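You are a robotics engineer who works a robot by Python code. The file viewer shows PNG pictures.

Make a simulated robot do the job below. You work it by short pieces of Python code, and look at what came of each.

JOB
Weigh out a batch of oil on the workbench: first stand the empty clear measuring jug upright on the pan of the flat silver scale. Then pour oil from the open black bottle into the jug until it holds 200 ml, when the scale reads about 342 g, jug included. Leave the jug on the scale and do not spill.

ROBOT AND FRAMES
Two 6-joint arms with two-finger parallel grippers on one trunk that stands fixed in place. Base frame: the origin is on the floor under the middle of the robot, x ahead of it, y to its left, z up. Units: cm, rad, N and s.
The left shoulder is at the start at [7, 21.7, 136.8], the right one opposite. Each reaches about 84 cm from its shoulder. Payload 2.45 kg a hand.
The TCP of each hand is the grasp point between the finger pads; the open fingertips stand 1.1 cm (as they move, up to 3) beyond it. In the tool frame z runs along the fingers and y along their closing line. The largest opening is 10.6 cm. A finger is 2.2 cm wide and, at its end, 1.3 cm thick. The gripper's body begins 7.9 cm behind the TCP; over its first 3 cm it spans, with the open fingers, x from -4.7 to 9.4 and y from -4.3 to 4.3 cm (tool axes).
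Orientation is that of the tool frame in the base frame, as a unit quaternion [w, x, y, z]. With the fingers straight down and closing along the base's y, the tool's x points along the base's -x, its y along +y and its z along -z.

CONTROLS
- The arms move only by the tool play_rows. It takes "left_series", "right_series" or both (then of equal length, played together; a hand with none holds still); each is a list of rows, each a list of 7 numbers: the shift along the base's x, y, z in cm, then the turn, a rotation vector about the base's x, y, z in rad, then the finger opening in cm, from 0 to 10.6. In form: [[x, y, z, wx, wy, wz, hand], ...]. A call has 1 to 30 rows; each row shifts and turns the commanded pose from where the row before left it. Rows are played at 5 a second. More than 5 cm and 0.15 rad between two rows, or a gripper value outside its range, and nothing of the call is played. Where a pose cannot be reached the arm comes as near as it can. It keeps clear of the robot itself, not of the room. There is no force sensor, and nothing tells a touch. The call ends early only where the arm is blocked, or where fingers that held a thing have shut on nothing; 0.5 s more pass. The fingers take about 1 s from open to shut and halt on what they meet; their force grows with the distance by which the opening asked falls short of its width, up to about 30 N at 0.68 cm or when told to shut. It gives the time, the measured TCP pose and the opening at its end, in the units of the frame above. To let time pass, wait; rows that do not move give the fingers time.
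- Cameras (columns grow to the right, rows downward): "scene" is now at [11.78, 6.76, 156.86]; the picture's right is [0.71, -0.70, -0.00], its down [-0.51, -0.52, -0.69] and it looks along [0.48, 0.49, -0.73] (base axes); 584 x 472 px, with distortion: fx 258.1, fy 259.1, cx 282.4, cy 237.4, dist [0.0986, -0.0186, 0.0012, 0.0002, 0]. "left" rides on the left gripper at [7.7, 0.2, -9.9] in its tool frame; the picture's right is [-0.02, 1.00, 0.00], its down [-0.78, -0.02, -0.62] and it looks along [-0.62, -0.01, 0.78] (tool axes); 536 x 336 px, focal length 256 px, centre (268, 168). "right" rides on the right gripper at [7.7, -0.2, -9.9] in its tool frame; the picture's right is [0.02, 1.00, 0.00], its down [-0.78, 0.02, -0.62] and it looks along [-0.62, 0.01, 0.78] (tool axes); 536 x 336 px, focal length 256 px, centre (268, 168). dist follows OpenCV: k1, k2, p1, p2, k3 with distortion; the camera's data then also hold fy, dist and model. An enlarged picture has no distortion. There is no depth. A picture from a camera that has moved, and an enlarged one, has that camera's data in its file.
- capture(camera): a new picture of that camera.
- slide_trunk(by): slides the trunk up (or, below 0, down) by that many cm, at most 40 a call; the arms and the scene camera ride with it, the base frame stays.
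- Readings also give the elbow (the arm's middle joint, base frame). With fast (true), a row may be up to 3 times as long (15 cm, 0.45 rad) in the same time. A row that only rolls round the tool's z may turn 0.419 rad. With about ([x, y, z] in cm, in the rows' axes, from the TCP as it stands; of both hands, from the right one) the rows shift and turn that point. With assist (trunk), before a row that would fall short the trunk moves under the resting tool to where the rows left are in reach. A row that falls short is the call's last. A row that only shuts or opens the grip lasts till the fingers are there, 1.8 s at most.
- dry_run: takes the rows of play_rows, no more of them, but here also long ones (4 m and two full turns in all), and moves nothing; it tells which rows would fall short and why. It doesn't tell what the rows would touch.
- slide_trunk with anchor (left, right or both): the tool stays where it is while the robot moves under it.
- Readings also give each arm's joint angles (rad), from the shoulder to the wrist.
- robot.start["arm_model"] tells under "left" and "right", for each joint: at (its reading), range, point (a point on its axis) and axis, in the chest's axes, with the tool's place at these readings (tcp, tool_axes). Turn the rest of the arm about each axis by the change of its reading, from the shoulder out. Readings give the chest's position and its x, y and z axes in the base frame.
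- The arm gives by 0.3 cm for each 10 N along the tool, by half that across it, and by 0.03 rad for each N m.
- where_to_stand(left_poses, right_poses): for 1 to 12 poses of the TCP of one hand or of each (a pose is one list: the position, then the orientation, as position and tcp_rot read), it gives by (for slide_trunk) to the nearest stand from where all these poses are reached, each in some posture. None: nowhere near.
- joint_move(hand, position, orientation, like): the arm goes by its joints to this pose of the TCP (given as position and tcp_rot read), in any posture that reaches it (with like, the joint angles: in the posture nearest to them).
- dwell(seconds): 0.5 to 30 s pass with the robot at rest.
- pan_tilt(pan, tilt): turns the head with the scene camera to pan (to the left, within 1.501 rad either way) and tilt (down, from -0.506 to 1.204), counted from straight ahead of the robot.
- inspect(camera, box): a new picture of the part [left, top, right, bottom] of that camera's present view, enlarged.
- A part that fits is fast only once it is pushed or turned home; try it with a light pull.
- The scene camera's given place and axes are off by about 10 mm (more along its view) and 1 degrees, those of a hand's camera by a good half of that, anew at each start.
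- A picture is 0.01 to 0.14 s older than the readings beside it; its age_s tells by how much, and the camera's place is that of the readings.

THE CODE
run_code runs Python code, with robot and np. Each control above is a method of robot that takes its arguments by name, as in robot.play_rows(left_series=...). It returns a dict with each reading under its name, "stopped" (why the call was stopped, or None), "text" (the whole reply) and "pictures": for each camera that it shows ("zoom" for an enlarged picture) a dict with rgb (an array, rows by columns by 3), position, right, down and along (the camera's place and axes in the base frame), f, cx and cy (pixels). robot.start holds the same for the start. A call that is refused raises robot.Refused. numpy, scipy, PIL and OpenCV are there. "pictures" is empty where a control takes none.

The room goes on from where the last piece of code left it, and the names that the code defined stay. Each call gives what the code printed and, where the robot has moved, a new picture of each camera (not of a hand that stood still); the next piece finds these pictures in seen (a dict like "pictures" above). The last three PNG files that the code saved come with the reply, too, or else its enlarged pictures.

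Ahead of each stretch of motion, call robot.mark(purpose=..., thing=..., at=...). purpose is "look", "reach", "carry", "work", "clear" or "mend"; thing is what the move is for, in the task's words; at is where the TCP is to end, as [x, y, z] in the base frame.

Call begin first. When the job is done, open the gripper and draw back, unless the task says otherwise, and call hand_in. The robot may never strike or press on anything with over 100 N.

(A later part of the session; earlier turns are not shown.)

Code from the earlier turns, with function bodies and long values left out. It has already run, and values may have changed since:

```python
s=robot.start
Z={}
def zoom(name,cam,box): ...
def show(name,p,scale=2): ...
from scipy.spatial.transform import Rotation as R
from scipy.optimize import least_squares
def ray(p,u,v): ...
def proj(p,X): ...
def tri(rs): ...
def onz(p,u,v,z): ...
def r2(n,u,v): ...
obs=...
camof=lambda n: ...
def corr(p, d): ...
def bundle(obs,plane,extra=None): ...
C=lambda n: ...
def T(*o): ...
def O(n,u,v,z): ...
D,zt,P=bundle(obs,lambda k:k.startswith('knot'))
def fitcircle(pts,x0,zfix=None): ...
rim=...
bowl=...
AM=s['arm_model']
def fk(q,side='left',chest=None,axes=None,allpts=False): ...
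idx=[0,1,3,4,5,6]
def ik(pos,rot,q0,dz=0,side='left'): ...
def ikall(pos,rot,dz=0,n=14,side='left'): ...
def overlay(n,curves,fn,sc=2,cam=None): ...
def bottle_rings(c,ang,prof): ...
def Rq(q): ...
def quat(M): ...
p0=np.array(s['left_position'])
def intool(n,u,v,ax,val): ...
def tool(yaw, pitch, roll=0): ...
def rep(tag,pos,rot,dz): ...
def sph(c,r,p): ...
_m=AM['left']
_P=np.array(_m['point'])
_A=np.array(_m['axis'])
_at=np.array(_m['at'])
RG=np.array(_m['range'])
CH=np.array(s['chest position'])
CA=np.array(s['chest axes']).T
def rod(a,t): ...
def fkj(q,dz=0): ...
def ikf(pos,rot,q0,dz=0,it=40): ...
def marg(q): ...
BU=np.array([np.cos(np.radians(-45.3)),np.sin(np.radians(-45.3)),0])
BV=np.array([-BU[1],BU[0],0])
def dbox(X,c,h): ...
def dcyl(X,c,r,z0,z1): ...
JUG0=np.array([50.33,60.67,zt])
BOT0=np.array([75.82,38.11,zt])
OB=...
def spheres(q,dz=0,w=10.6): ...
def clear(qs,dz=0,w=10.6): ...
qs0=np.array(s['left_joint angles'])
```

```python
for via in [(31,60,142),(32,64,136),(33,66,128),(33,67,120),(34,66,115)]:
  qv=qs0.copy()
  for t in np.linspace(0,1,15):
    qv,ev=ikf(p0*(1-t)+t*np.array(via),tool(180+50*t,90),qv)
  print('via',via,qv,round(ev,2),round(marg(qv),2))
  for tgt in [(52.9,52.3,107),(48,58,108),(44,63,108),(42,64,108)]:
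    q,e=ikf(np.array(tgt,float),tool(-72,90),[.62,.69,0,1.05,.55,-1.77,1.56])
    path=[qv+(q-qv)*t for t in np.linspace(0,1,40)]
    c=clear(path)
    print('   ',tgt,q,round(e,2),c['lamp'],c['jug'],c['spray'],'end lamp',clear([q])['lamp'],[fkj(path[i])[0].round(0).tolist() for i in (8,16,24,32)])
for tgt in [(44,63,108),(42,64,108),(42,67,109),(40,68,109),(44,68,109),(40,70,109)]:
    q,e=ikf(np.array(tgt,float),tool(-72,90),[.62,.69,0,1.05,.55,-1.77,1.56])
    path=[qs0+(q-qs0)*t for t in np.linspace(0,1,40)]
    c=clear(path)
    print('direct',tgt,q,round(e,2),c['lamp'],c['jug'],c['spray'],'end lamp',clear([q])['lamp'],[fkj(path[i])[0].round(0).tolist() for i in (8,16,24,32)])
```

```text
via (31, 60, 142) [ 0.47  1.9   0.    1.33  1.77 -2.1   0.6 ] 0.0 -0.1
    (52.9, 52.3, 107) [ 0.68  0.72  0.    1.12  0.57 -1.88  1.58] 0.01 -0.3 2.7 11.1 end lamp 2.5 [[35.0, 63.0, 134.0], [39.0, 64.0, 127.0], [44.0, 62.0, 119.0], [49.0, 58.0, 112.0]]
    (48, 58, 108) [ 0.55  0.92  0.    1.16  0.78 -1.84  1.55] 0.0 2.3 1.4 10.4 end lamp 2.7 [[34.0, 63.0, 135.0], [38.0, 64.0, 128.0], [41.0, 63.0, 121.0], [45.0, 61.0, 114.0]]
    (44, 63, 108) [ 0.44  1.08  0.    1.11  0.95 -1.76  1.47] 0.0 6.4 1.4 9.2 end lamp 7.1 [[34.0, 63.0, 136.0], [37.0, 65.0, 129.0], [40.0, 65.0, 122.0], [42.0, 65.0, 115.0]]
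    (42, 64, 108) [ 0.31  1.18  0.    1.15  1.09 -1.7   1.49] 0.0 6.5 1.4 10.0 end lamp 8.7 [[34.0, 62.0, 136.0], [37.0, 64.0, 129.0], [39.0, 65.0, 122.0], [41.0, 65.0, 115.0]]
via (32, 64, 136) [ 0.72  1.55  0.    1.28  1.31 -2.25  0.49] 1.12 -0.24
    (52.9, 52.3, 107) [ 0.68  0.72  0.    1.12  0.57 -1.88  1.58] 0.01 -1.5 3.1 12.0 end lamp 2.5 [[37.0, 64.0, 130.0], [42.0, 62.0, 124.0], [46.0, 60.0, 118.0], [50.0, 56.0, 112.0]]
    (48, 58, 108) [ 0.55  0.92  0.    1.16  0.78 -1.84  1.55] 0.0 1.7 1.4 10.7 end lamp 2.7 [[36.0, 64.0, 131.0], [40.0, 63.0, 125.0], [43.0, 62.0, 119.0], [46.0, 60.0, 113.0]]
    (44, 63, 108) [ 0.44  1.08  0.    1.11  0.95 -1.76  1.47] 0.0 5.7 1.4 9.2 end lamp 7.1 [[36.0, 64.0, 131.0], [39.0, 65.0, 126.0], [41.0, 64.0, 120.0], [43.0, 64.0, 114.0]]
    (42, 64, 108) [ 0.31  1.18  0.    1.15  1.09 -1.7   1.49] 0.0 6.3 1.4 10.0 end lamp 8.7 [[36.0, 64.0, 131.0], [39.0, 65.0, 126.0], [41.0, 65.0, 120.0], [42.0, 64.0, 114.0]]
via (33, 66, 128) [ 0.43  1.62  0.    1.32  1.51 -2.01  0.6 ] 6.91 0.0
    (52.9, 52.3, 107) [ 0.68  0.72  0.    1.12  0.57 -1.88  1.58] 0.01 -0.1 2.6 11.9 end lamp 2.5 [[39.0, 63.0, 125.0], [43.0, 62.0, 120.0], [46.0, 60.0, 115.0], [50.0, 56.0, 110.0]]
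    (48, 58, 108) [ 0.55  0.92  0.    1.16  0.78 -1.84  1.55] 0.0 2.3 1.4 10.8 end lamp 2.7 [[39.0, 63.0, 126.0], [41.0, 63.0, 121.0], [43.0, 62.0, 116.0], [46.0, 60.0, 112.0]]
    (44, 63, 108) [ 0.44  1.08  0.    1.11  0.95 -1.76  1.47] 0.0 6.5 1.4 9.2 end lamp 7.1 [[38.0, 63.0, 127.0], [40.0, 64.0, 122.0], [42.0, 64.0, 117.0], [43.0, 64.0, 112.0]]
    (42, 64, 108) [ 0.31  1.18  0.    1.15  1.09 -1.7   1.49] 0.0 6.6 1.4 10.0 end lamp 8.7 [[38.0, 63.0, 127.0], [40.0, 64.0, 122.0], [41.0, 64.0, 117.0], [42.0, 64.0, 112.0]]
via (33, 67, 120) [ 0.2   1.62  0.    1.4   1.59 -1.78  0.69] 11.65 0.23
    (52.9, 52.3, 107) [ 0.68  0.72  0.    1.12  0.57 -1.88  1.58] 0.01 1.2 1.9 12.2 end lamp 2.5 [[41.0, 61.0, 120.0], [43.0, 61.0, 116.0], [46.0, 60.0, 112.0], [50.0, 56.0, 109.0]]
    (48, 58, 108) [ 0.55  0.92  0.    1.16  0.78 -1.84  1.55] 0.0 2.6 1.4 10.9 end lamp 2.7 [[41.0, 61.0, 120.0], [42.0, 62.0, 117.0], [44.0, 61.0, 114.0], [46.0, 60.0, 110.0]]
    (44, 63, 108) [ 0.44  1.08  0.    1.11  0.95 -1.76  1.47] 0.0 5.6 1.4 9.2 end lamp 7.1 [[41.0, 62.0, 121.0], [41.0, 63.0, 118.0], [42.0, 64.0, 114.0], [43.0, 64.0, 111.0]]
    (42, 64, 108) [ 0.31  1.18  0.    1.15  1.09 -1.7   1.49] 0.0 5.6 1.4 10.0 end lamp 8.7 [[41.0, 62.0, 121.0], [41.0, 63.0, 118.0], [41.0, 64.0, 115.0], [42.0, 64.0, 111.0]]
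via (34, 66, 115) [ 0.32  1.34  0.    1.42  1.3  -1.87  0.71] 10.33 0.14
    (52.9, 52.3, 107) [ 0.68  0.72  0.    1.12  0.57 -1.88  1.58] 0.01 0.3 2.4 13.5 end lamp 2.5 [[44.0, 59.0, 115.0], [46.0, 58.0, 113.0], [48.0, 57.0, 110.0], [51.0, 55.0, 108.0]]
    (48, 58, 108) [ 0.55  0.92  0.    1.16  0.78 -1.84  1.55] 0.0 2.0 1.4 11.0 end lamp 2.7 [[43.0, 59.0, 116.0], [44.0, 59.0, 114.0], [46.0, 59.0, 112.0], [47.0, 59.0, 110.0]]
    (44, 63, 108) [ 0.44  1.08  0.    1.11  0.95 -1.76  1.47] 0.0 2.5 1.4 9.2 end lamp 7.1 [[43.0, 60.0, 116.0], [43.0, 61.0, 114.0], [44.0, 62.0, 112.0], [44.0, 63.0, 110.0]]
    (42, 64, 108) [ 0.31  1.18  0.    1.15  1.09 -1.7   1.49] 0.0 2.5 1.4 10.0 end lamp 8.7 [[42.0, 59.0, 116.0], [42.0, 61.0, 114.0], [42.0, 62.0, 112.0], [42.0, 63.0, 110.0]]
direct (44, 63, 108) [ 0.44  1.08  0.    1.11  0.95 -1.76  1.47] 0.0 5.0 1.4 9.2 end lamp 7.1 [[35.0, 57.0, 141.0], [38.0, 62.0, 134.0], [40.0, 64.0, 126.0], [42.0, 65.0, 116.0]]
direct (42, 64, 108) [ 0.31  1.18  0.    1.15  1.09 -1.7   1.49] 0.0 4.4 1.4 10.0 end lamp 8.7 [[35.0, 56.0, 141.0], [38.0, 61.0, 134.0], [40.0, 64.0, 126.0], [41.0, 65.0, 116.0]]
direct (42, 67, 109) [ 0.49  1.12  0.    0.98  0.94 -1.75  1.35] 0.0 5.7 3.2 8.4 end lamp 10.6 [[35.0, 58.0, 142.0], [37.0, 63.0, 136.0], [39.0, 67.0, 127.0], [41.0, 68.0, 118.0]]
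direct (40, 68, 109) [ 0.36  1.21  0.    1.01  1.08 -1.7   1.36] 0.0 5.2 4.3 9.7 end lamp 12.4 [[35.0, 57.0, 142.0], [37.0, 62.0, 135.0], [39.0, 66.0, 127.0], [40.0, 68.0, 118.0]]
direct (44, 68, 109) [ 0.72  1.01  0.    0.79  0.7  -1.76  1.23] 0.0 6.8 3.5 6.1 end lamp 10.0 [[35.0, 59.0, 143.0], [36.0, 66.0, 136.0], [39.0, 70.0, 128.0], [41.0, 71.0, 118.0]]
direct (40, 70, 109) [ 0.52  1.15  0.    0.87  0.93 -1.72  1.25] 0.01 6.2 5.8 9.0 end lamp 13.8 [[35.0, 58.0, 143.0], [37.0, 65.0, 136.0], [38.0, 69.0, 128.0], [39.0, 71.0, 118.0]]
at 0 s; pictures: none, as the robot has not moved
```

```python
print('neck',T(('s_lamp',567,68),('l_lamp',835,635)),T(('s_lamp',565,250),('l_lamp',520,430)))
def dseg(X,a,b,r):
    a=np.array(a,float);b=np.array(b,float);t=np.clip((X-a)@(b-a)/((b-a)@(b-a)),0,1)
    return np.linalg.norm(X-a-np.outer(t,b-a),axis=1)-r
OB['neck']=lambda X:dseg(X,[52,50,138],[70,69,138],1.5)
for tgt,pit in [((52.3,54,109),62),((52.3,54,109),66),((52.6,53,108.5),60),((51,56,109),62),((50,57,109.5),65),((48,57,109.5),60),((52.9,52.3,108),55)]:
    q,e=ikf(np.array(tgt,float),tool(-72,pit),[.62,.69,0,1.05,.55,-1.77,1.56])
    path=[qs0+(q-qs0)*t for t in np.linspace(0,1,40)]
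    c=clear(path)
    print('direct',tgt,pit,q,round(e,2),c['lamp'],c['neck'],c['jug'],c['spray'],'end lamp',clear([q])['lamp'],[fkj(path[i])[0].round(0).tolist() for i in (8,16,24,32)])
```

```text
neck (array([ 68.11,  65.59, 140.75]), array([0.05, 0.05])) (array([ 54.45,  51.77, 139.  ]), array([0.06, 0.06]))
direct (52.3, 54, 109) 62 [ 0.83  0.85  0.    0.73  1.03 -1.84  1.39] 0.0 5.2 7.8 3.7 9.3 end lamp 6.4 [[35.0, 58.0, 143.0], [38.0, 63.0, 135.0], [42.0, 64.0, 126.0], [48.0, 61.0, 117.0]]
direct (52.3, 54, 109) 66 [ 0.79  0.85  0.    0.8   0.99 -1.85  1.43] 0.0 4.6 6.8 3.7 9.7 end lamp 5.3 [[35.0, 58.0, 142.0], [38.0, 62.0, 135.0], [42.0, 64.0, 126.0], [48.0, 60.0, 116.0]]
direct (52.6, 53, 108.5) 60 [ 0.81  0.84  0.    0.73  1.07 -1.83  1.4 ] 0.0 5.2 7.8 4.0 9.7 end lamp 6.8 [[35.0, 58.0, 142.0], [38.0, 62.0, 135.0], [43.0, 64.0, 126.0], [48.0, 60.0, 116.0]]
direct (51, 56, 109) 62 [ 0.85  0.88  0.    0.66  1.01 -1.85  1.32] 0.0 6.5 9.1 2.7 8.4 end lamp 7.8 [[35.0, 58.0, 143.0], [37.0, 64.0, 136.0], [41.0, 66.0, 127.0], [46.0, 63.0, 117.0]]
direct (50, 57, 109.5) 65 [ 0.81  0.91  0.    0.73  1.02 -1.86  1.35] 0.0 6.3 9.0 3.0 8.6 end lamp 7.7 [[35.0, 58.0, 143.0], [37.0, 63.0, 136.0], [41.0, 65.0, 127.0], [46.0, 63.0, 117.0]]
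direct (48, 57, 109.5) 60 [ 0.7   0.98  0.    0.77  1.21 -1.86  1.35] 0.0 6.1 9.9 3.0 9.8 end lamp 9.7 [[35.0, 57.0, 143.0], [37.0, 62.0, 136.0], [41.0, 64.0, 127.0], [44.0, 62.0, 118.0]]
direct (52.9, 52.3, 108) 55 [ 0.84  0.83  0.    0.64  1.12 -1.82  1.35] 0.01 6.0 8.6 4.0 9.0 end lamp 8.2 [[35.0, 58.0, 143.0], [38.0, 63.0, 135.0], [43.0, 64.0, 126.0], [48.0, 60.0, 116.0]]
at 0 s; pictures: none, as the robot has not moved
```

```python
tgt=np.array([52.5,53.5,109.]);rt=tool(-72,57)
q,e=ikf(tgt,rt,[.62,.69,0,1.05,.55,-1.77,1.56])
print(q,e,clear([qs0+(q-qs0)*t for t in np.linspace(0,1,40)]))
robot.mark(purpose='reach',thing='clear measuring jug',at=[53.0,52.0,101.0])
last=robot.joint_move(hand='left',position=tgt.tolist(),orientation=[float(a) for a in quat(rt)],like=q.tolist())
print(last['text'])
```

```text
[ 0.87  0.85  0.    0.64  1.07 -1.84  1.34] 0.005869067690799364 {'lamp': 5.8, 'bench': 17.1, 'bowl': 15.0, 'jug': 4.1, 'bottle': 16.9, 'spray': 9.1, 'lpost': 13.5, 'gauge': 36.4, 'neck': 8.3}
clock: 3.0
left_position: [52.81, 53.71, 108.86]
left_tcp_rot: [0.168, 0.775, -0.565, 0.228]
left_gripper_width: 10.62
left_joint angles: [0.864, 0.85, 0.0, 0.648, 1.073, -1.85, 1.347]
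left_elbow: [23.99, 44.01, 126.24]
right_position: [60.88, 2.01, 136.21]
right_tcp_rot: [-0.003, 0.0, 1.0, -0.002]
right_gripper_width: 10.59
right_joint angles: [1.922, -0.386, 0.0, 0.054, 0.14, -1.951, 0.417]
right_elbow: [31.69, -10.44, 149.03]
trunk travel left (down, up): [-84.0, 10.0]
chest position: [0.43, 0.25, 136.71]
chest axes: [[1.0, -0.0001, -0.0035], [0.0001, 1.0, -0.0022], [0.0035, 0.0022, 1.0]]
head pan, tilt: [0.792, 0.81]
at 3 s; pictures: scene, left
```

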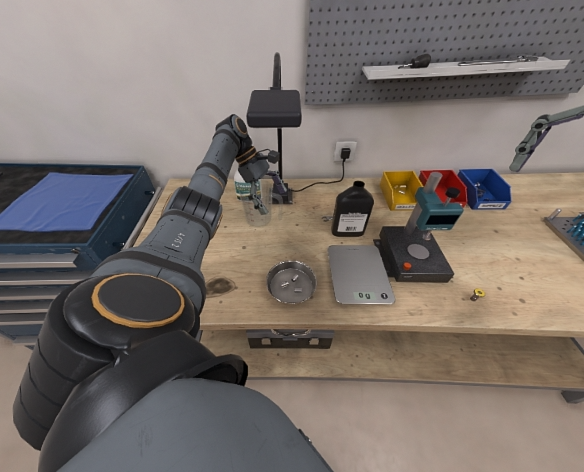

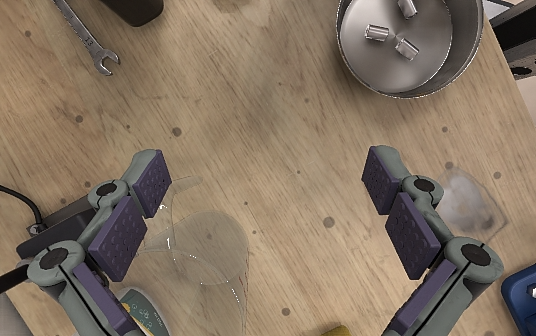

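```python
show('a',zoom('s_j2','scene',[200,105,320,255]))
show('b',zoom('l_j2','left',[60,150,330,336]))
show('c',zoom('s_j3','scene',[225,160,295,235]))
```

```text
s_j2 (475, 584, 3) 836.4 363.4 418.1
l_j2 (336, 536, 3) 461.8 399.9 32.5
s_j3 (475, 584, 3) 1652.8 434.4 490.0
at 3 s; pictures: a.png, b.png, c.png
```

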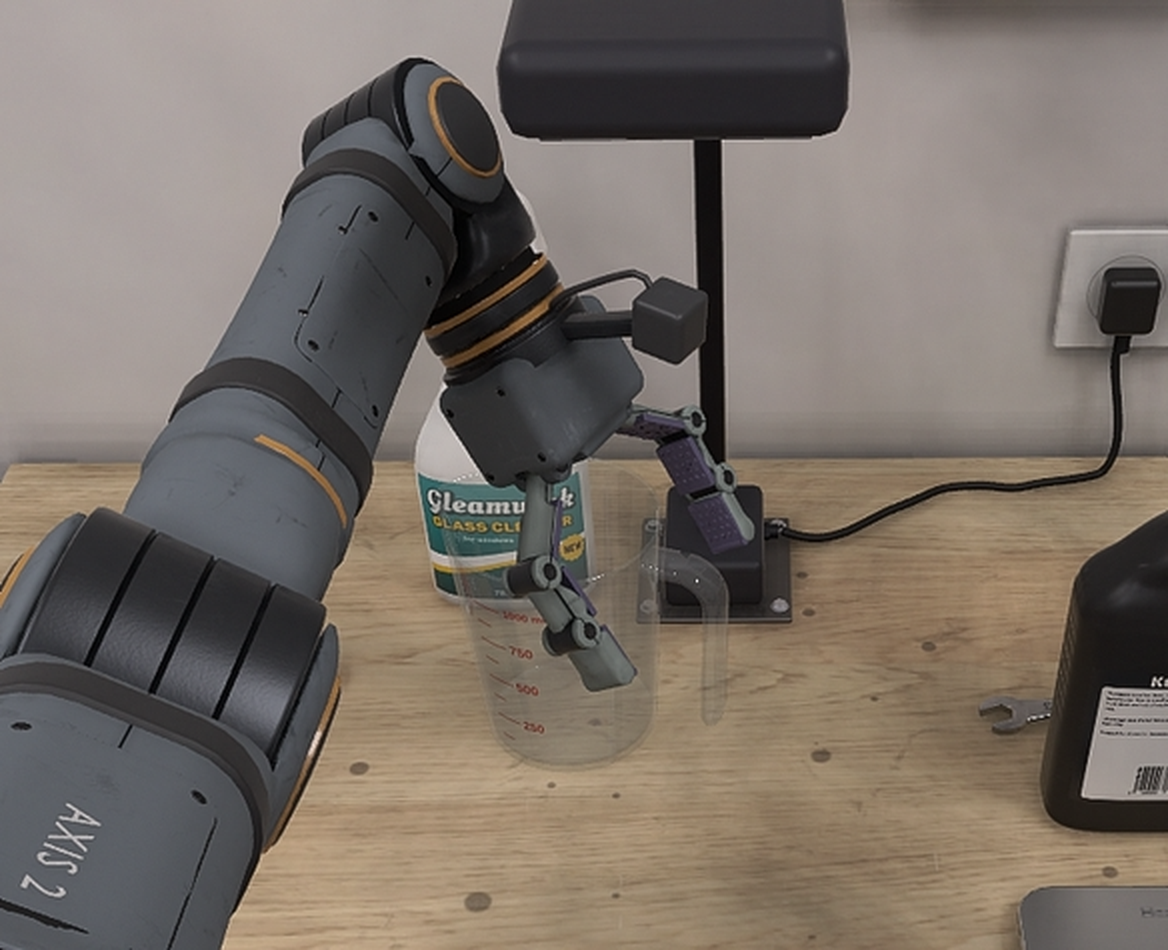

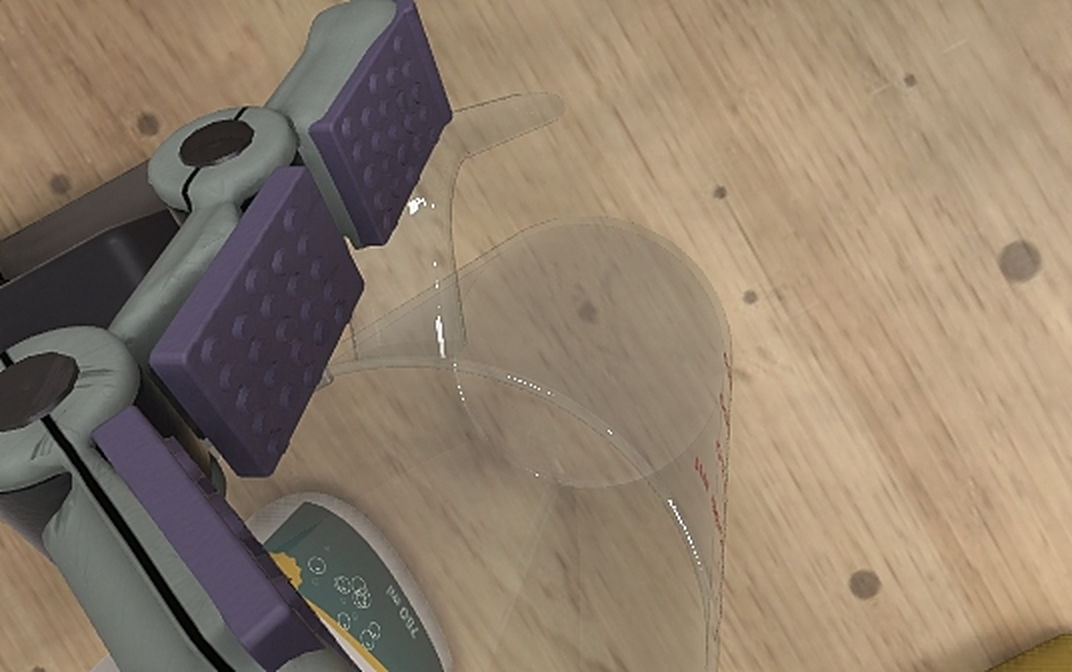

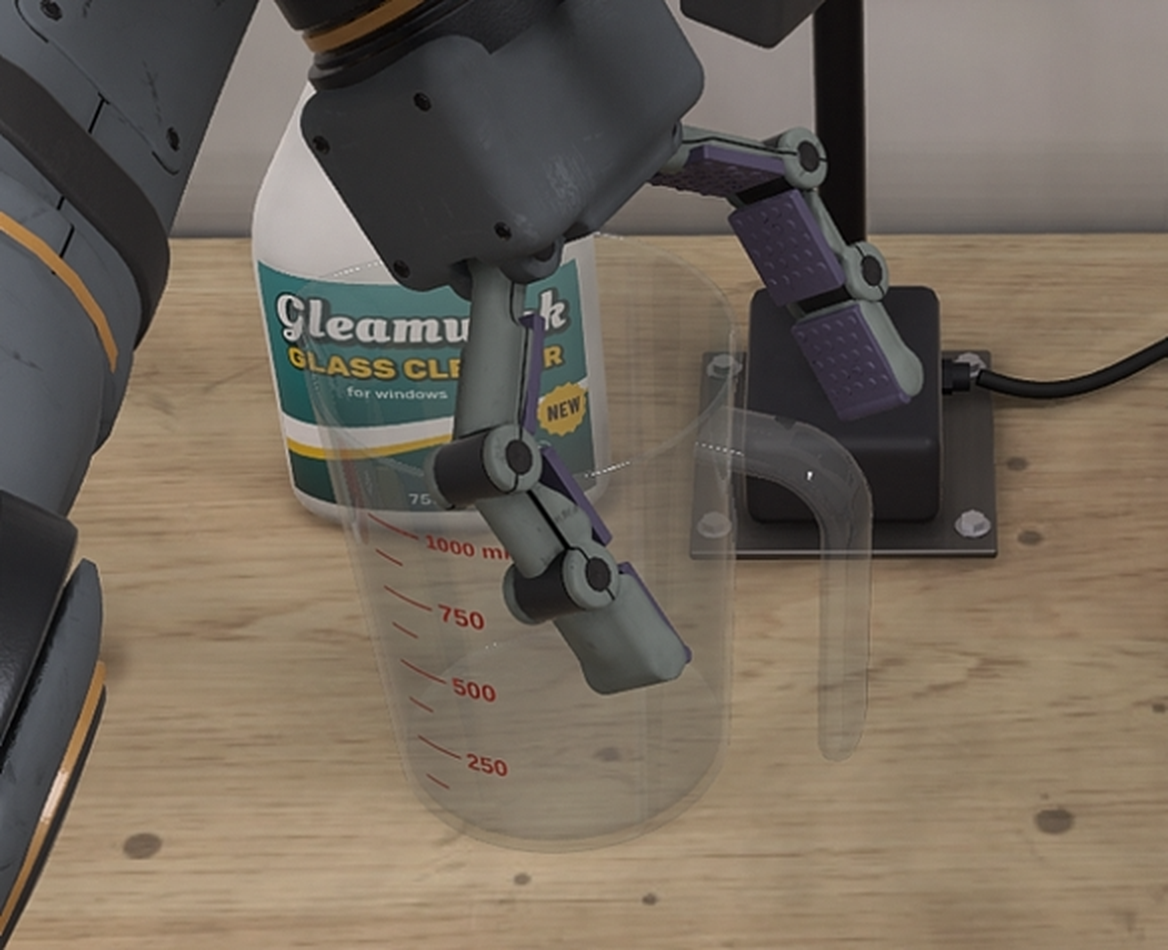

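```python
obs['knot1'].append(('l_j2',1020,261))
obs['knot2'].append(('l_j2',864,584))
obs['knot4'].append(('l_j2',909,79))
obs['knot5'].append(('l_j2',750,297))
obs['knot8'].append(('l_j2',720,192))
obs['knot9'].append(('l_j2',588,312))
D,zt,P=bundle(obs,lambda k:k.startswith('knot'))
for c in D: print(c,D[c][:3],np.degrees(D[c][3:]))
for k in P: 
    if not k.startswith('knot'): print(k,P[k])
print('old rim',fitcircle(rim,[50,60,105,6]))
rim2=[('s_j3',*p) for p in [(610,468),(700,425),(735,350),(700,280),(610,238),(400,460)]]+[('l_j2',*p) for p in [(400,359),(470,365),(530,383),(610,430),(675,507),(703,565),(714,640)]]
print('rim',fitcircle(rim2,[58,65,104,6]))
print('base',fitcircle([('l_j2',590,215),('l_j2',680,250),('l_j2',725,310),('l_j2',530,228),('s_j3',555,852),('s_j3',660,822),('s_j3',450,828)],[58,65,zt,5],zt))
print('handle end',T(('s_j3',838,755),('l_j2',557,104)))
print('root',T(('s_j3',697,445),('l_j2',452,350)))
```

```text
cost 14.06371471449084 zt 89.71309357663081 +- 0.38717727490901876
scene [-0.52 -0.18 -1.21] [ 0.27 -0.42  0.51]
left [ 0.02 -0.38 -0.23] [ 0.23 -0.08  0.03]
right [ 0.26 -0.52  0.12] [ 0.3   0.64 -0.66]
T [59.22 15.09 91.62]
bolt [77.32 27.52 90.14]
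bolt2 [68.77 18.96 90.29]
btn [70.2  15.22 95.66]
mouth [ 74.92  38.47 110.64]
lampbolt [66.52 71.11 90.4 ]
handle_end [52.02 51.79 92.77]
lab_bl [69.94 39.69 92.66]
lab_br [75.82 33.33 92.91]
lab_tl [ 70.    39.74 100.53]
lab_tr [ 76.08  33.49 100.64]
disp_tr [58.27 17.67 91.51]
screw [ 88.42  70.69 125.89]
pegc [ 87.08  72.74 121.73]
old rim (array([ 49.35,  60.78, 104.14,   5.9 ]), np.float64(0.11319778763592225))
rim (array([ 56.65,  66.92, 104.3 ,   5.73]), np.float64(0.14706606052647953))
base (array([56.77, 67.39, 89.66,  5.1 ]), np.float64(0.17086451433809646))
handle end (array([59.53, 58.14, 93.12]), array([0.07, 0.07]))
root (array([ 57.92,  61.57, 103.3 ]), array([0.01, 0.01]))
at 3 s; pictures: none, as the robot has not moved
```

```python
show('a',zoom('l_fl','left',[60,140,240,290]))
show('b',zoom('l_fr','left',[310,140,490,290]))
show('c',zoom('l_top','left',[30,0,400,235]))
```

```text
l_fl (336, 536, 3) 572.7 532.3 62.7
l_fr (336, 536, 3) 572.7 -27.7 62.7
l_top (336, 536, 3) 365.5 343.8 240.2
at 3 s; pictures: a.png, b.png, c.png
```

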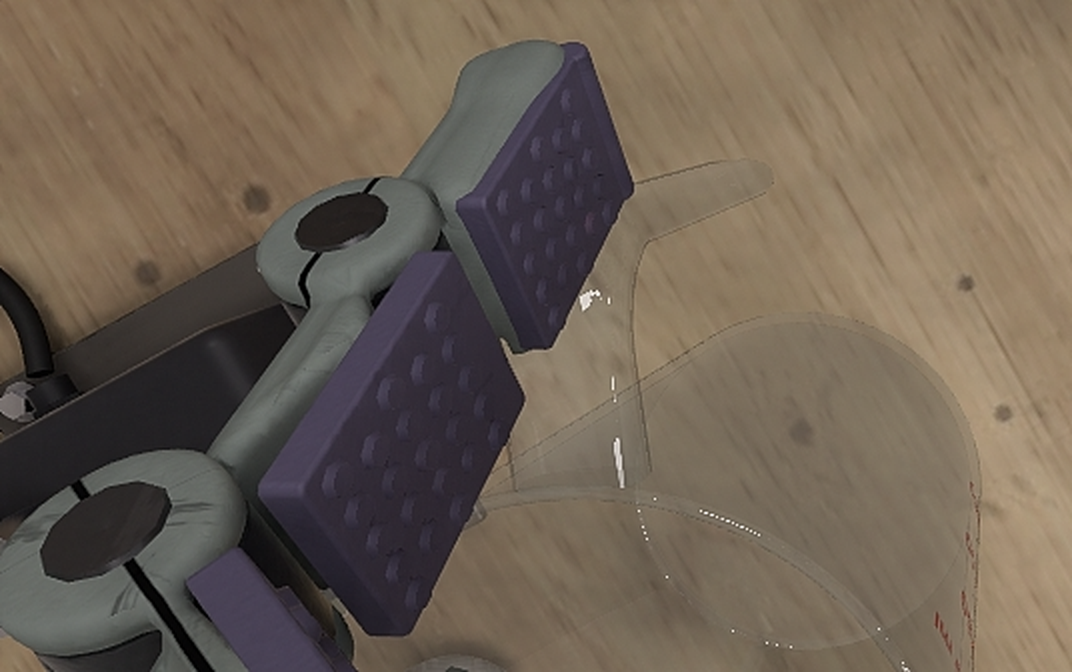

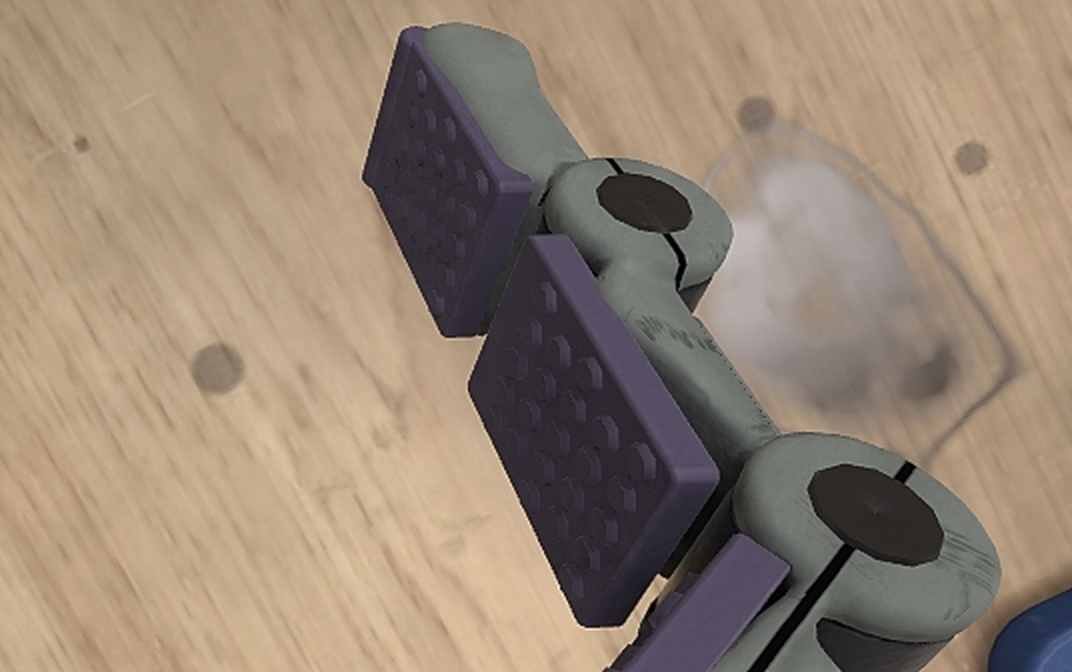

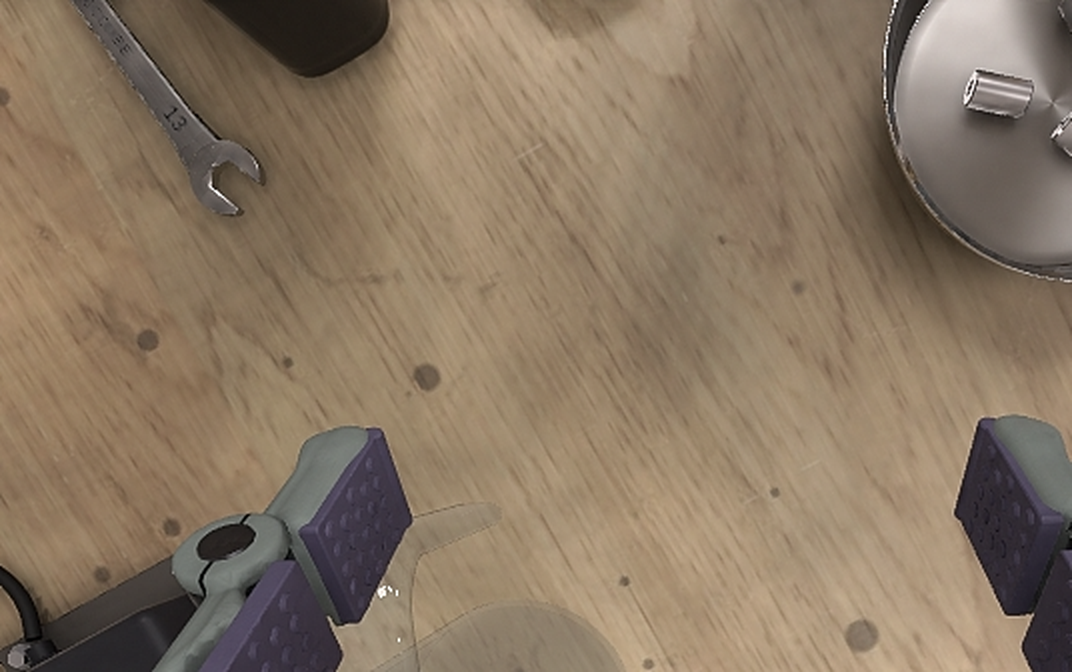

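```python
POSE={}
for n in ['l_fl','l_fr','s_j3','l_top','l_j2','s_j2']: POSE[n]=(np.array(last['left_position']),Rq(last['left_tcp_rot']))
fobs={'tip':[('l_fl',1,-1,585,45),('l_fl',-1,-1,634,190),('l_fr',1,1,401,31),('l_fr',-1,1,362,178),('s_j3',1,-1,912,400),('s_j3',-1,-1,842,420)],
'db':[('l_fl',1,-1,482,203),('l_fl',-1,-1,552,347),('l_fr',1,1,502,186),('l_fr',-1,1,444,336),('s_j3',-1,-1,792,332)],
'mt':[('l_fl',1,-1,452,253),('l_fl',-1,-1,525,400),('l_fr',1,1,531,238),('l_fr',-1,1,468,387),('s_j3',-1,-1,782,304)],
'mb':[('l_fl',1,-1,300,490),('l_fl',-1,-1,412,634),('l_fr',1,1,674,472),('l_fr',-1,1,582,626),('s_j3',-1,-1,729,218)],
'h1':[('l_fl',1,-1,342,221),('l_fr',1,1,645,203),('s_j3',1,-1,872,272),('s_j3',1,1,598,580)],
'h2':[('l_fl',1,-1,105,531),('l_fr',1,1,876,514),('s_j3',1,-1,808,157),('s_j3',1,1,519,457)]}
obs['knot3'].append(('l_top',426,377));obs['knot10'].append(('l_top',147,340))
obs['knot16'].append(('l_fr',971,158));obs['knot17'].append(('l_fr',756,114))
def bundle2():
    names=list(obs);fn=list(fobs)
    X0=np.array([tri([r2(*a) for a in obs[k]])[0] for k in names])
    F0=np.array([[1.1,5.3,1],[1.1,5.3,-2],[1.1,5.3,-2.5],[1.1,5.3,-5],[1.2,6.5,-2],[1.2,6.5,-5.5]])
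    cams=['scene','left','right']
    sig={'scene':np.r_[.7,.7,1.2,[.012]*3],'left':np.r_[.4,.4,.6,[.007]*3],'right':np.r_[.4,.4,.6,[.007]*3]}
    def res(x):
        D={c:x[6*i:6*i+6] for i,c in enumerate(cams)};zt=x[18];F=x[19:37].reshape(-1,3);X=x[37:].reshape(-1,3)
        out=[D[c]/sig[c] for c in cams]
        cache={}
        def cc(n):
            if n not in cache: cache[n]=corr(Z[n],D[camof(n)])
            return cache[n]
        for k,Xk in zip(names,X):
            for n,u,v in obs[k]: out.append((proj(cc(n),Xk)[0]-[u/2,v/2])/1.0)
            if k.startswith('knot'): out.append([(Xk[2]-zt)/0.05])
        for k,f in zip(fn,F):
            for n,sx,sy,u,v in fobs[k]:
                p,r=POSE[n];out.append((proj(cc(n),p+r@(f*[sx,sy,1]))[0]-[u/2,v/2])/2.)
        out.append([(F[0,1]-5.3)/.15,(F[1,1]-5.3)/.15,(F[0,2]-1.05)/.2,(F[1,0]-1.05)/.1])
        return np.concatenate(out)
    sol=least_squares(res,np.r_[np.zeros(18),89.5,F0.ravel(),X0.ravel()],loss='soft_l1',f_scale=2)
    x=sol.x;cov=np.linalg.pinv(sol.jac.T@sol.jac)
    print('cost',sol.cost,'zt',x[18],'+-',cov[18,18]**.5);print(x[19:37].reshape(-1,3))
    return {c:x[6*i:6*i+6] for i,c in enumerate(cams)},x[18],dict(zip(names,x[37:].reshape(-1,3)))
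D,zt,P=bundle2()
for c in D: print(c,D[c][:3],np.degrees(D[c][3:]))
for k in P: 
    if not k.startswith('knot'): print(k,P[k])
print('old rim',fitcircle(rim,[50,60,105,6]))
print('rim',fitcircle(rim2,[58,65,104,6]))
print('base',fitcircle([('l_j2',590,215),('l_j2',680,250),('l_j2',725,310),('l_j2',530,228),('s_j3',555,852),('s_j3',660,822),('s_j3',450,828)],[58,65,zt,5],zt))
print('handle end',T(('s_j3',838,755),('l_j2',557,104)))
print('root',O('l_fl',515,490,103),O('l_fl',650,470,103))
print('spray base',[O('s_j3',u,v,zt) for u,v in [(300,500),(450,535),(605,490)]])
```

```text
cost 425.75677989247345 zt 89.83385404993733 +- 0.19352130562159886
[[ 1.09  5.26  1.17]
 [ 1.06  5.39 -1.41]
 [ 1.05  5.4  -2.1 ]
 [ 1.07  5.47 -4.57]
 [ 1.09  6.59 -1.71]
 [ 1.15  6.62 -4.96]]
scene [-0.66 -0.11 -1.  ] [ 0.3  -0.26  0.5 ]
left [ 0.17 -0.7  -0.06] [-0.01 -0.32 -0.06]
right [ 0.34 -0.64  0.09] [ 0.24  0.54 -0.65]
T [59.15 15.04 91.76]
bolt [77.21 27.4  90.3 ]
bolt2 [68.69 18.9  90.39]
btn [70.12 15.18 95.74]
mouth [ 74.82  38.36 110.67]
lampbolt [66.47 70.82 90.5 ]
handle_end [52.02 51.64 92.83]
lab_bl [69.87 39.55 92.76]
lab_br [75.73 33.21 93.01]
lab_tl [ 69.93  39.62 100.59]
lab_tr [ 75.99  33.39 100.71]
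disp_tr [58.21 17.63 91.64]
screw [ 88.47  70.63 125.75]
pegc [ 87.11  72.64 121.61]
old rim (array([ 49.32,  60.62, 104.16,   5.88]), np.float64(0.14097511218596193))
rim (array([ 56.55,  66.52, 104.44,   5.68]), np.float64(0.10586517228609793))
base (array([56.75, 67.12, 88.86,  5.07]), np.float64(0.16100099683494218))
handle end (array([59.49, 57.91, 93.23]), array([0.07, 0.07]))
root [ 59.8   62.21 103.  ] [ 57.71  61.21 103.  ]
spray base [array([58.34, 82.09, 89.83]), array([60.63, 77.14, 89.83]), array([65.75, 75.3 , 89.83])]
at 3 s; pictures: none, as the robot has not moved
```

```python
for k in list(obs):
    for n,u,v in obs[k]:
        e=proj(C(n),P[k])[0]-[u/2,v/2]
        if np.abs(e).max()>1.5: print(k,n,e)
```

```text
knot16 s_all [-48.13   1.29]
knot16 l_all [  6.52 -41.97]
knot16 l_fr [ -4.32 -54.67]
at 3 s; pictures: none, as the robot has not moved
```

```python
obs['knot16']=obs['knot16'][:2]
D,zt,P=bundle2()
for c in D: print(c,D[c][:3],np.degrees(D[c][3:]))
for k in ['T','mouth','disp_tr','handle_end','lab_bl','lab_br','lab_tl','lab_tr']: print(k,P[k])
print('old rim',fitcircle(rim,[50,60,105,6]))
print('rim',fitcircle(rim2,[58,65,104,6]))
jb,_=fitcircle([('l_j2',590,215),('l_j2',680,250),('l_j2',725,310),('l_j2',530,228),('s_j3',555,852),('s_j3',660,822),('s_j3',450,828)],[58,65,zt,5],zt);print(jb)
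print('handle end',T(('s_j3',838,755),('l_j2',557,104)))
def ring(c,r,h):
    t=np.linspace(0,2*np.pi,60);return np.c_[c[0]+r*np.cos(t),c[1]+r*np.sin(t),np.full(60,c[2]+h)]
def jugmodel(c,a):
    d=np.array([np.cos(np.radians(a)),np.sin(np.radians(a)),0])
    return [ring(c,5.05,0),ring(c,5.9,14.4),np.array([c+r*d+[0,0,h] for r,h in [(5.8,12.9),(7.6,12.9),(8.9,12.3),(9.45,11),(9.45,3)]])]
JUG1=np.r_[jb[:2],zt]
overlay('s_j3',jugmodel(JUG1,-73),'a');overlay('l_j2',jugmodel(JUG1,-73),'b')
```

```text
cost 14.896946728164423 zt 89.87982325019654 +- 0.18852606591250942
[[ 1.1   5.3   1.01]
 [ 1.06  5.42 -1.6 ]
 [ 1.05  5.44 -2.29]
 [ 1.08  5.5  -4.78]
 [ 1.11  6.62 -1.91]
 [ 1.17  6.65 -5.18]]
scene [-0.6  -0.32 -1.27] [ 0.22 -0.34  0.44]
left [ 0.15 -0.59 -0.29] [ 0.02 -0.23 -0.09]
right [ 0.32 -0.46 -0.06] [ 0.22  0.56 -0.74]
T [59.22 15.04 91.84]
mouth [ 74.88  38.44 110.82]
disp_tr [58.28 17.63 91.71]
handle_end [52.   51.71 92.93]
lab_bl [69.93 39.62 92.83]
lab_br [75.81 33.28 93.09]
lab_tl [ 69.98  39.69 100.69]
lab_tr [ 76.06  33.45 100.82]
old rim (array([ 49.28,  60.69, 104.31,   5.89]), np.float64(0.13966504655917245))
rim (array([ 56.53,  66.67, 104.54,   5.69]), np.float64(0.1155340362527344))
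[56.72 67.25 89.88  5.08]
handle end (array([59.47, 58.01, 93.32]), array([0.07, 0.07]))
at 3 s; pictures: a.png, b.png
```

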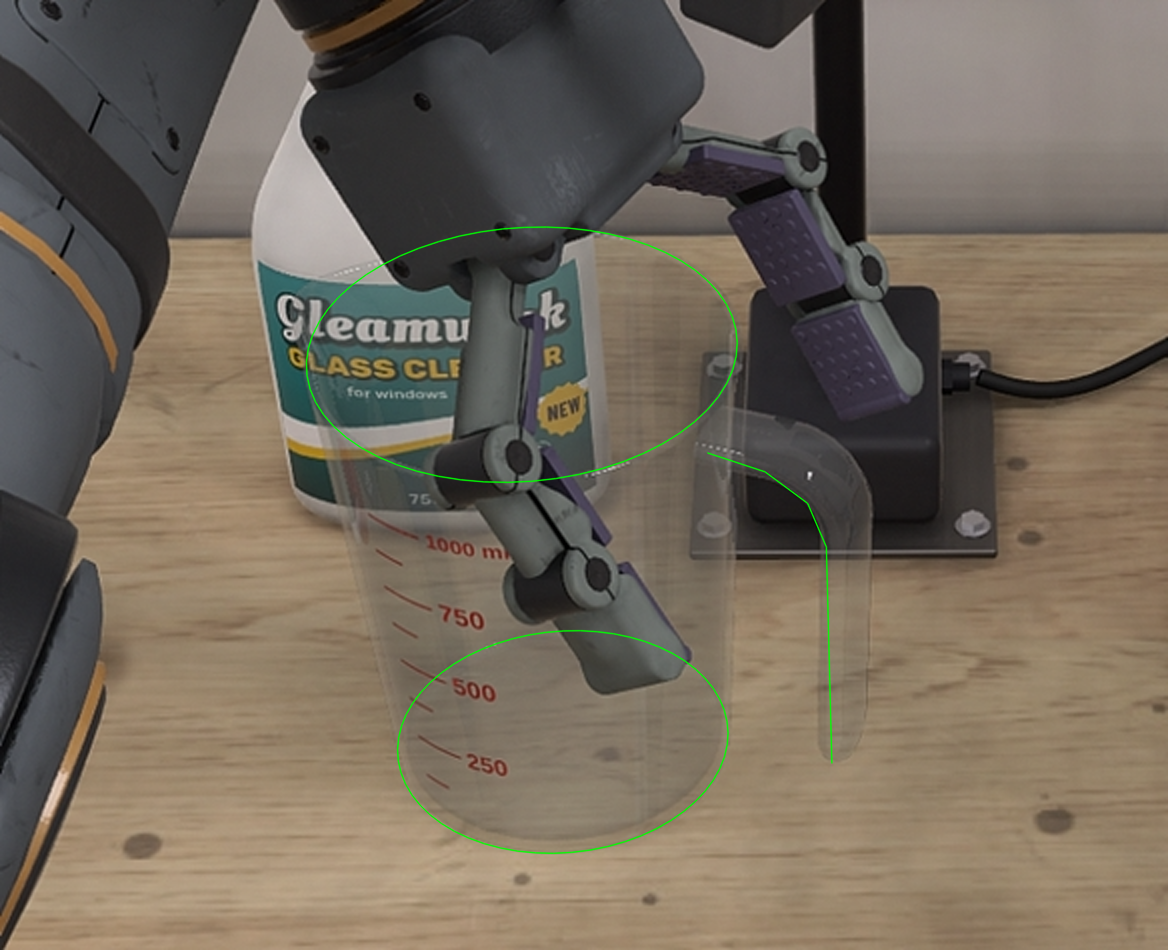

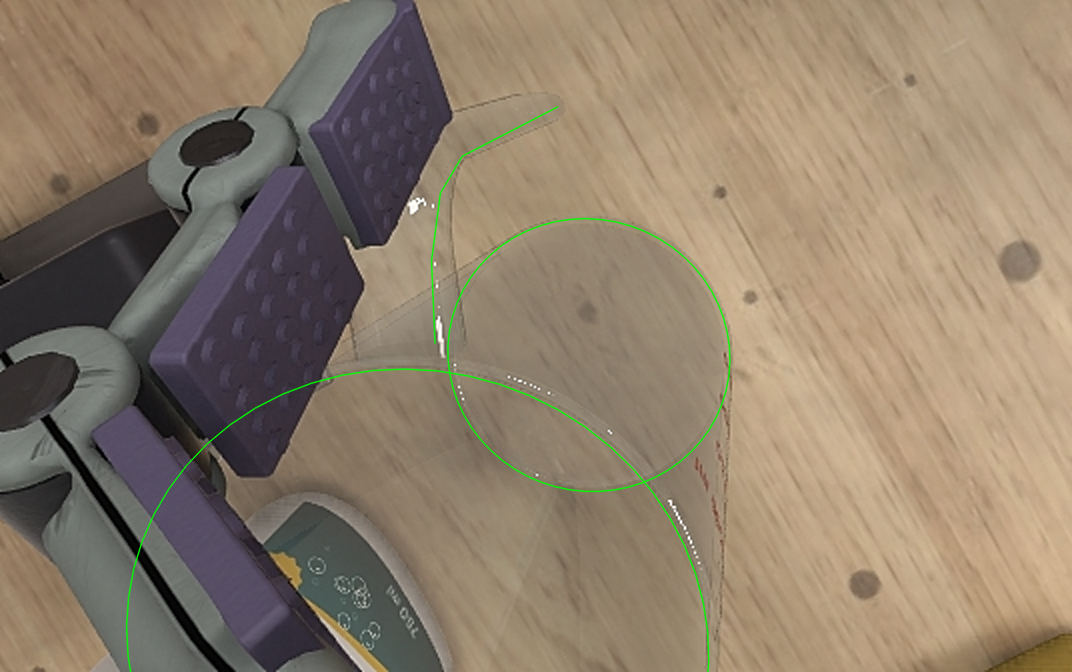

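```python
from scipy.spatial.transform import Slerp, RotationSpline
from scipy.interpolate import CubicSpline, PchipInterpolator
JUG0=np.array([56.7,67.1,zt]);BOT0=np.array([74.88,38.44,zt]);HA=-70.
lc=np.mean([T(('s_lamp',405,398),('l_lamp',268,175))[0],T(('s_lamp',688,270),('l_lamp',372,455))[0]],0)-[0,0,1.1];print('lamp',lc)
bw,_=fitcircle(bowl,[45,35,95,7]);print('bowl',bw)
zs=P['disp_tr'][2]
SC=np.array([O('s_scale',u,v,zs) for u,v in [(104,256),(503,256),(650,720),(170,720)]]);print(SC,SC.mean(0))
DISP=np.array([O('s_scale',u,v,zs) for u,v in [(308,630),(476,630),(492,690),(320,690)]]);print(DISP)
OB['lamp']=lambda X:dbox(X,lc,[5,6.5,1.6])
OB['bowl']=lambda X:dcyl(X,bw,7.6,zt,bw[2]+.1)
OB['gauge']=lambda X:dbox(X,np.array([80.6,17.9,104]),[5,8,14.5])
OB['spray']=lambda X:dcyl(X,np.array([63,79.5]),5.5,zt,118)
def spheres(q,dz=0,w=10.6):
    p,r,pts,ax=fkj(q,dz)
    S=[];f=1.9*(1-(w/10.6)**2)
    for t in np.linspace(.3,1,5): S.append(np.r_[pts[1]*(1-t)+pts[3]*t,6])
    for t in np.linspace(0,1,8): S.append(np.r_[pts[3]*(1-t)+pts[5]*t,5.5-t])
    L=[(0,0,-16,4),(0,0,-11,5.3),(8.5,0,-11,2.5)]
    for sg in(1,-1): L+=[(0,sg*(w/2+1.3),-5.2+f,1.3),(0,sg*(w/2+1.2),-1.9+f,1.1),(0,sg*(w/2+.4),.2+f,1.)]
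    for x,y,z,rr in L: S.append(np.r_[p+r@[x,y,z],rr])
    return np.array(S)
def cur(): return np.array(last['left_position']),Rq(last['left_tcp_rot'])
def ease(t): return t*t*(3-2*t)
def path(wps,ns,smooth=True):
    # wps: [(pos,rot)], ns: rows for each leg; one flowing curve
    T_=np.r_[0,np.cumsum(ns)].astype(float);N=int(T_[-1])
    cs=PchipInterpolator(T_,np.array([w[0] for w in wps],float))
    sl=Slerp(T_,R.from_matrix(np.array([w[1] for w in wps])))
    u=np.arange(N+1)/N
    t=np.clip((0.35*u+0.65*ease(u) if smooth else u)*N,0,N)
    return list(zip(cs(t),sl(t).as_matrix()))
def rows_of(ps,w):
    w=np.broadcast_to(w,len(ps)-1)
    return [[float(x) for x in np.r_[b[0]-a[0],R.from_matrix(b[1]@a[1].T).as_rotvec(),wi]] for a,b,wi in zip(ps[:-1],ps[1:],w)]
def sim(ps,q,dz=0,w=10.6,tag=''):
    qs=[];em=0
    for p,r in ps:
        q,e=ikf(p,r,q,dz);qs.append(q);em=max(em,e)
    qs=np.array(qs)
    print(tag,'end',qs[-1],'err',round(em,2),'marg',round(min(marg(q) for q in qs),2),'maxstep',np.abs(np.diff(qs,axis=0)).max().round(2),'min|q6|',np.abs(qs[:,5]).min().round(2),'minq4',qs[:,3].min().round(2))
    print('    ',clear(qs,dz,w));return qs[-1]
def dirv(a): return np.array([np.cos(np.radians(a)),np.sin(np.radians(a)),0])
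Rg=tool(HA+90+2,45,180)
bar=JUG0+9.55*dirv(HA);bar[2]=97.8
pg=bar+0.25*dirv(HA)-1.6*Rg[:,2]
pre=pg-5.5*Rg[:,2]
pc,rc=cur()
mid=Slerp([0,1],R.from_matrix([rc,Rg]))(0.55).as_matrix()
ps1=path([(pc,rc),((pc+pre)/2+[-0.5,-0.8,0.8],mid),(pre,Rg)],[9,8])
q=sim(ps1,last['left_joint angles'],0,3,'pre')
q=sim(path([(pre,Rg),(pg,Rg)],[6]),q,0,2.8,'grasp')
JS=SC.mean(0)+1.0*BV;print('JS',JS)
for ha in [-70,-85,-100]:
    Rz=R.from_rotvec([0,0,np.radians(ha-HA)]).as_matrix()
    pp=JS+Rz@(pg-JUG0);Rp=Rz@Rg
    qp=sim(path([(pg,Rg),(pg+[0,0,5],Rg),(pp+[0,0,4],Rp),(pp,Rp)],[4,15,4]),q,0,1.4,f'place {ha} {pp}')
print(robot.dry_run(left_series=rows_of(ps1,2.8))['text'])
```

```text
lamp [ 47.51  45.93 138.17]
bowl [43.05 36.34 93.8   7.41]
[[63.16 38.49 91.71]
 [74.95 26.61 91.71]
 [59.42 11.38 91.71]
 [47.6  23.21 91.71]] [61.28 24.92 91.71]
[[54.04 21.9  91.71]
 [58.31 17.62 91.71]
 [56.57 15.9  91.71]
 [52.29 20.19 91.71]]
pre end [-0.06  1.04  0.    1.56  0.67 -0.79  0.54] err 0.0 marg 0.17 maxstep 0.1 min|q6| 0.79 minq4 0.56
     {'lamp': 4.1, 'bench': 10.6, 'bowl': 10.2, 'jug': 1.8, 'bottle': 16.5, 'spray': 12.6, 'lpost': 14.7, 'gauge': 35.7, 'neck': 6.0}
grasp end [ 0.18  0.8   0.    1.28  0.6  -0.78  0.26] err 0.0 marg 0.95 maxstep 0.06 min|q6| 0.78 minq4 1.28
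     {'lamp': 14.1, 'bench': 6.7, 'bowl': 8.5, 'jug': 0.3, 'bottle': 15.4, 'spray': 13.6, 'lpost': 11.8, 'gauge': 35.0, 'neck': 16.6}
JS [61.99 25.63 91.71]
place -70 [ 64.3   15.99 100.76] end [ 0.3  -0.34  0.    1.51 -0.65 -1.1   0.44] err 0.01 marg 0.03 maxstep 0.2 min|q6| 0.78 minq4 1.28
     {'lamp': 12.3, 'bench': 6.6, 'bowl': 8.5, 'jug': 0.9, 'bottle': 4.9, 'spray': 14.2, 'lpost': 12.0, 'gauge': 4.3, 'neck': 13.7}
place -85 [ 61.72  15.73 100.76] end [ 0.17 -0.28  0.    1.71 -0.36 -1.09  0.09] err 0.01 marg 0.09 maxstep 0.2 min|q6| 0.78 minq4 1.28
     {'lamp': 12.3, 'bench': 6.6, 'bowl': 8.5, 'jug': 0.9, 'bottle': 6.1, 'spray': 14.2, 'lpost': 12.0, 'gauge': 7.1, 'neck': 13.8}
place -100 [ 59.17  16.13 100.76] end [ 0.09 -0.14  0.    1.83 -0.01 -1.15 -0.18] err 0.01 marg 0.24 maxstep 0.19 min|q6| 0.78 minq4 1.28
     {'lamp': 12.3, 'bench': 6.6, 'bowl': 8.5, 'jug': 0.9, 'bottle': 7.3, 'spray': 14.2, 'lpost': 12.0, 'gauge': 9.7, 'neck': 14.0}
every row is in reach
at 3 s; pictures: scene
```

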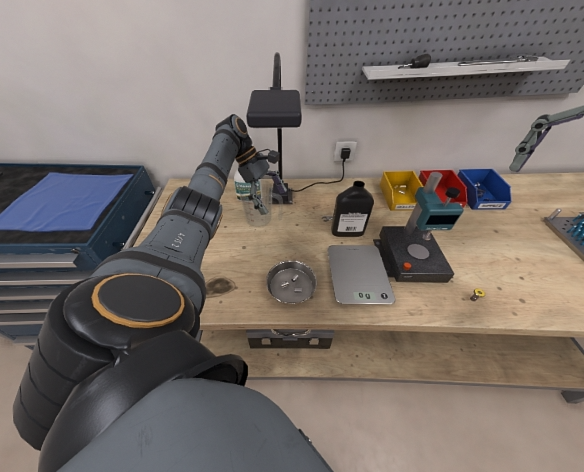

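```python
ps1=path([(pc,rc),((pc+pre)/2+[-0.6,-0.9,-0.9],mid),(pre,Rg)],[9,8])
sim(ps1[:8],last['left_joint angles'],0,10.6,'first half, open');sim(ps1,last['left_joint angles'],0,3,'pre')
w=np.maximum(2.8,np.linspace(9,-6,17))
robot.mark(purpose='reach',thing='clear measuring jug',at=pg.tolist())
last=robot.play_rows(left_series=rows_of(ps1,w))
print(last['text']);print(pre,quat(Rg))
show('a',zoom('l_p','left',[130,60,400,260]))
show('b',zoom('s_p','scene',[215,160,315,260]))
```

```text
first half, open end [ 0.48  0.89  0.    1.19  0.97 -1.6   1.02] err 0.0 marg 0.17 maxstep 0.1 min|q6| 1.6 minq4 0.56
     {'lamp': 5.6, 'bench': 13.3, 'bowl': 14.6, 'jug': 6.4, 'bottle': 14.3, 'spray': 12.6, 'lpost': 13.3, 'gauge': 33.7, 'neck': 7.4}
pre end [-0.06  1.04  0.    1.56  0.67 -0.79  0.54] err 0.0 marg 0.17 maxstep 0.1 min|q6| 0.79 minq4 0.56
     {'lamp': 5.6, 'bench': 10.6, 'bowl': 10.2, 'jug': 1.8, 'bottle': 16.5, 'spray': 12.6, 'lpost': 14.7, 'gauge': 35.6, 'neck': 7.4}
Traceback (most recent call last):
  File "code27", line 6, in <module>
    last=robot.play_rows(left_series=rows_of(ps1,w))
Refused: row 8 steps farther than a row can; nothing moved
at 3 s; pictures: scene
```

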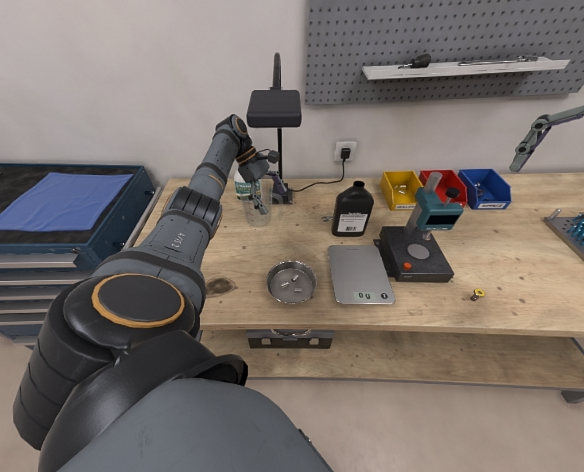

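```python
ps1=path([(pc,rc),((pc+pre)/2+[-0.6,-0.9,-0.9],mid),(pre,Rg)],[11,9])
w=np.maximum(2.8,np.linspace(9,-6,20))
robot.mark(purpose='reach',thing='clear measuring jug',at=pg.tolist())
last=robot.play_rows(left_series=rows_of(ps1,w))
print(last['text']);print(pre,quat(Rg))
show('a',zoom('l_p','left',[130,60,400,260]))
show('b',zoom('s_p','scene',[215,160,315,260]))
```

```text
clock: 8.4
left_position: [55.12, 55.86, 102.94]
left_tcp_rot: [0.374, -0.178, 0.907, 0.07]
left_gripper_width: 2.74
left_joint angles: [-0.105, 1.096, 0.0, 1.599, 0.689, -0.777, 0.597]
left_elbow: [8.35, 48.32, 122.99]
right_position: [60.85, 1.97, 136.18]
right_tcp_rot: [-0.003, 0.0, 1.0, -0.002]
right_gripper_width: 10.59
right_joint angles: [1.92, -0.386, 0.0, 0.058, 0.138, -1.953, 0.417]
right_elbow: [31.69, -10.44, 149.03]
left joints allow a turn about the tool's z of: [3.491, -2.443]
trunk travel left (down, up): [-84.0, 10.0]
chest position: [0.41, 0.18, 136.82]
chest axes: [[1.0, 0.0, -0.0031], [0.0, 1.0, -0.0021], [0.0031, 0.0021, 1.0]]
head pan, tilt: [0.792, 0.81]
[ 55.4   56.01 102.82] [np.float64(0.3756524598646277), np.float64(-0.1762845254474305), np.float64(0.9069052633439988), np.float64(0.07301944127683067)]
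l_p (336, 536, 3) 429.5 273.0 181.4
s_p (475, 584, 3) 1238.0 374.4 367.0
at 8 s; pictures: scene, left, a.png, b.png
```

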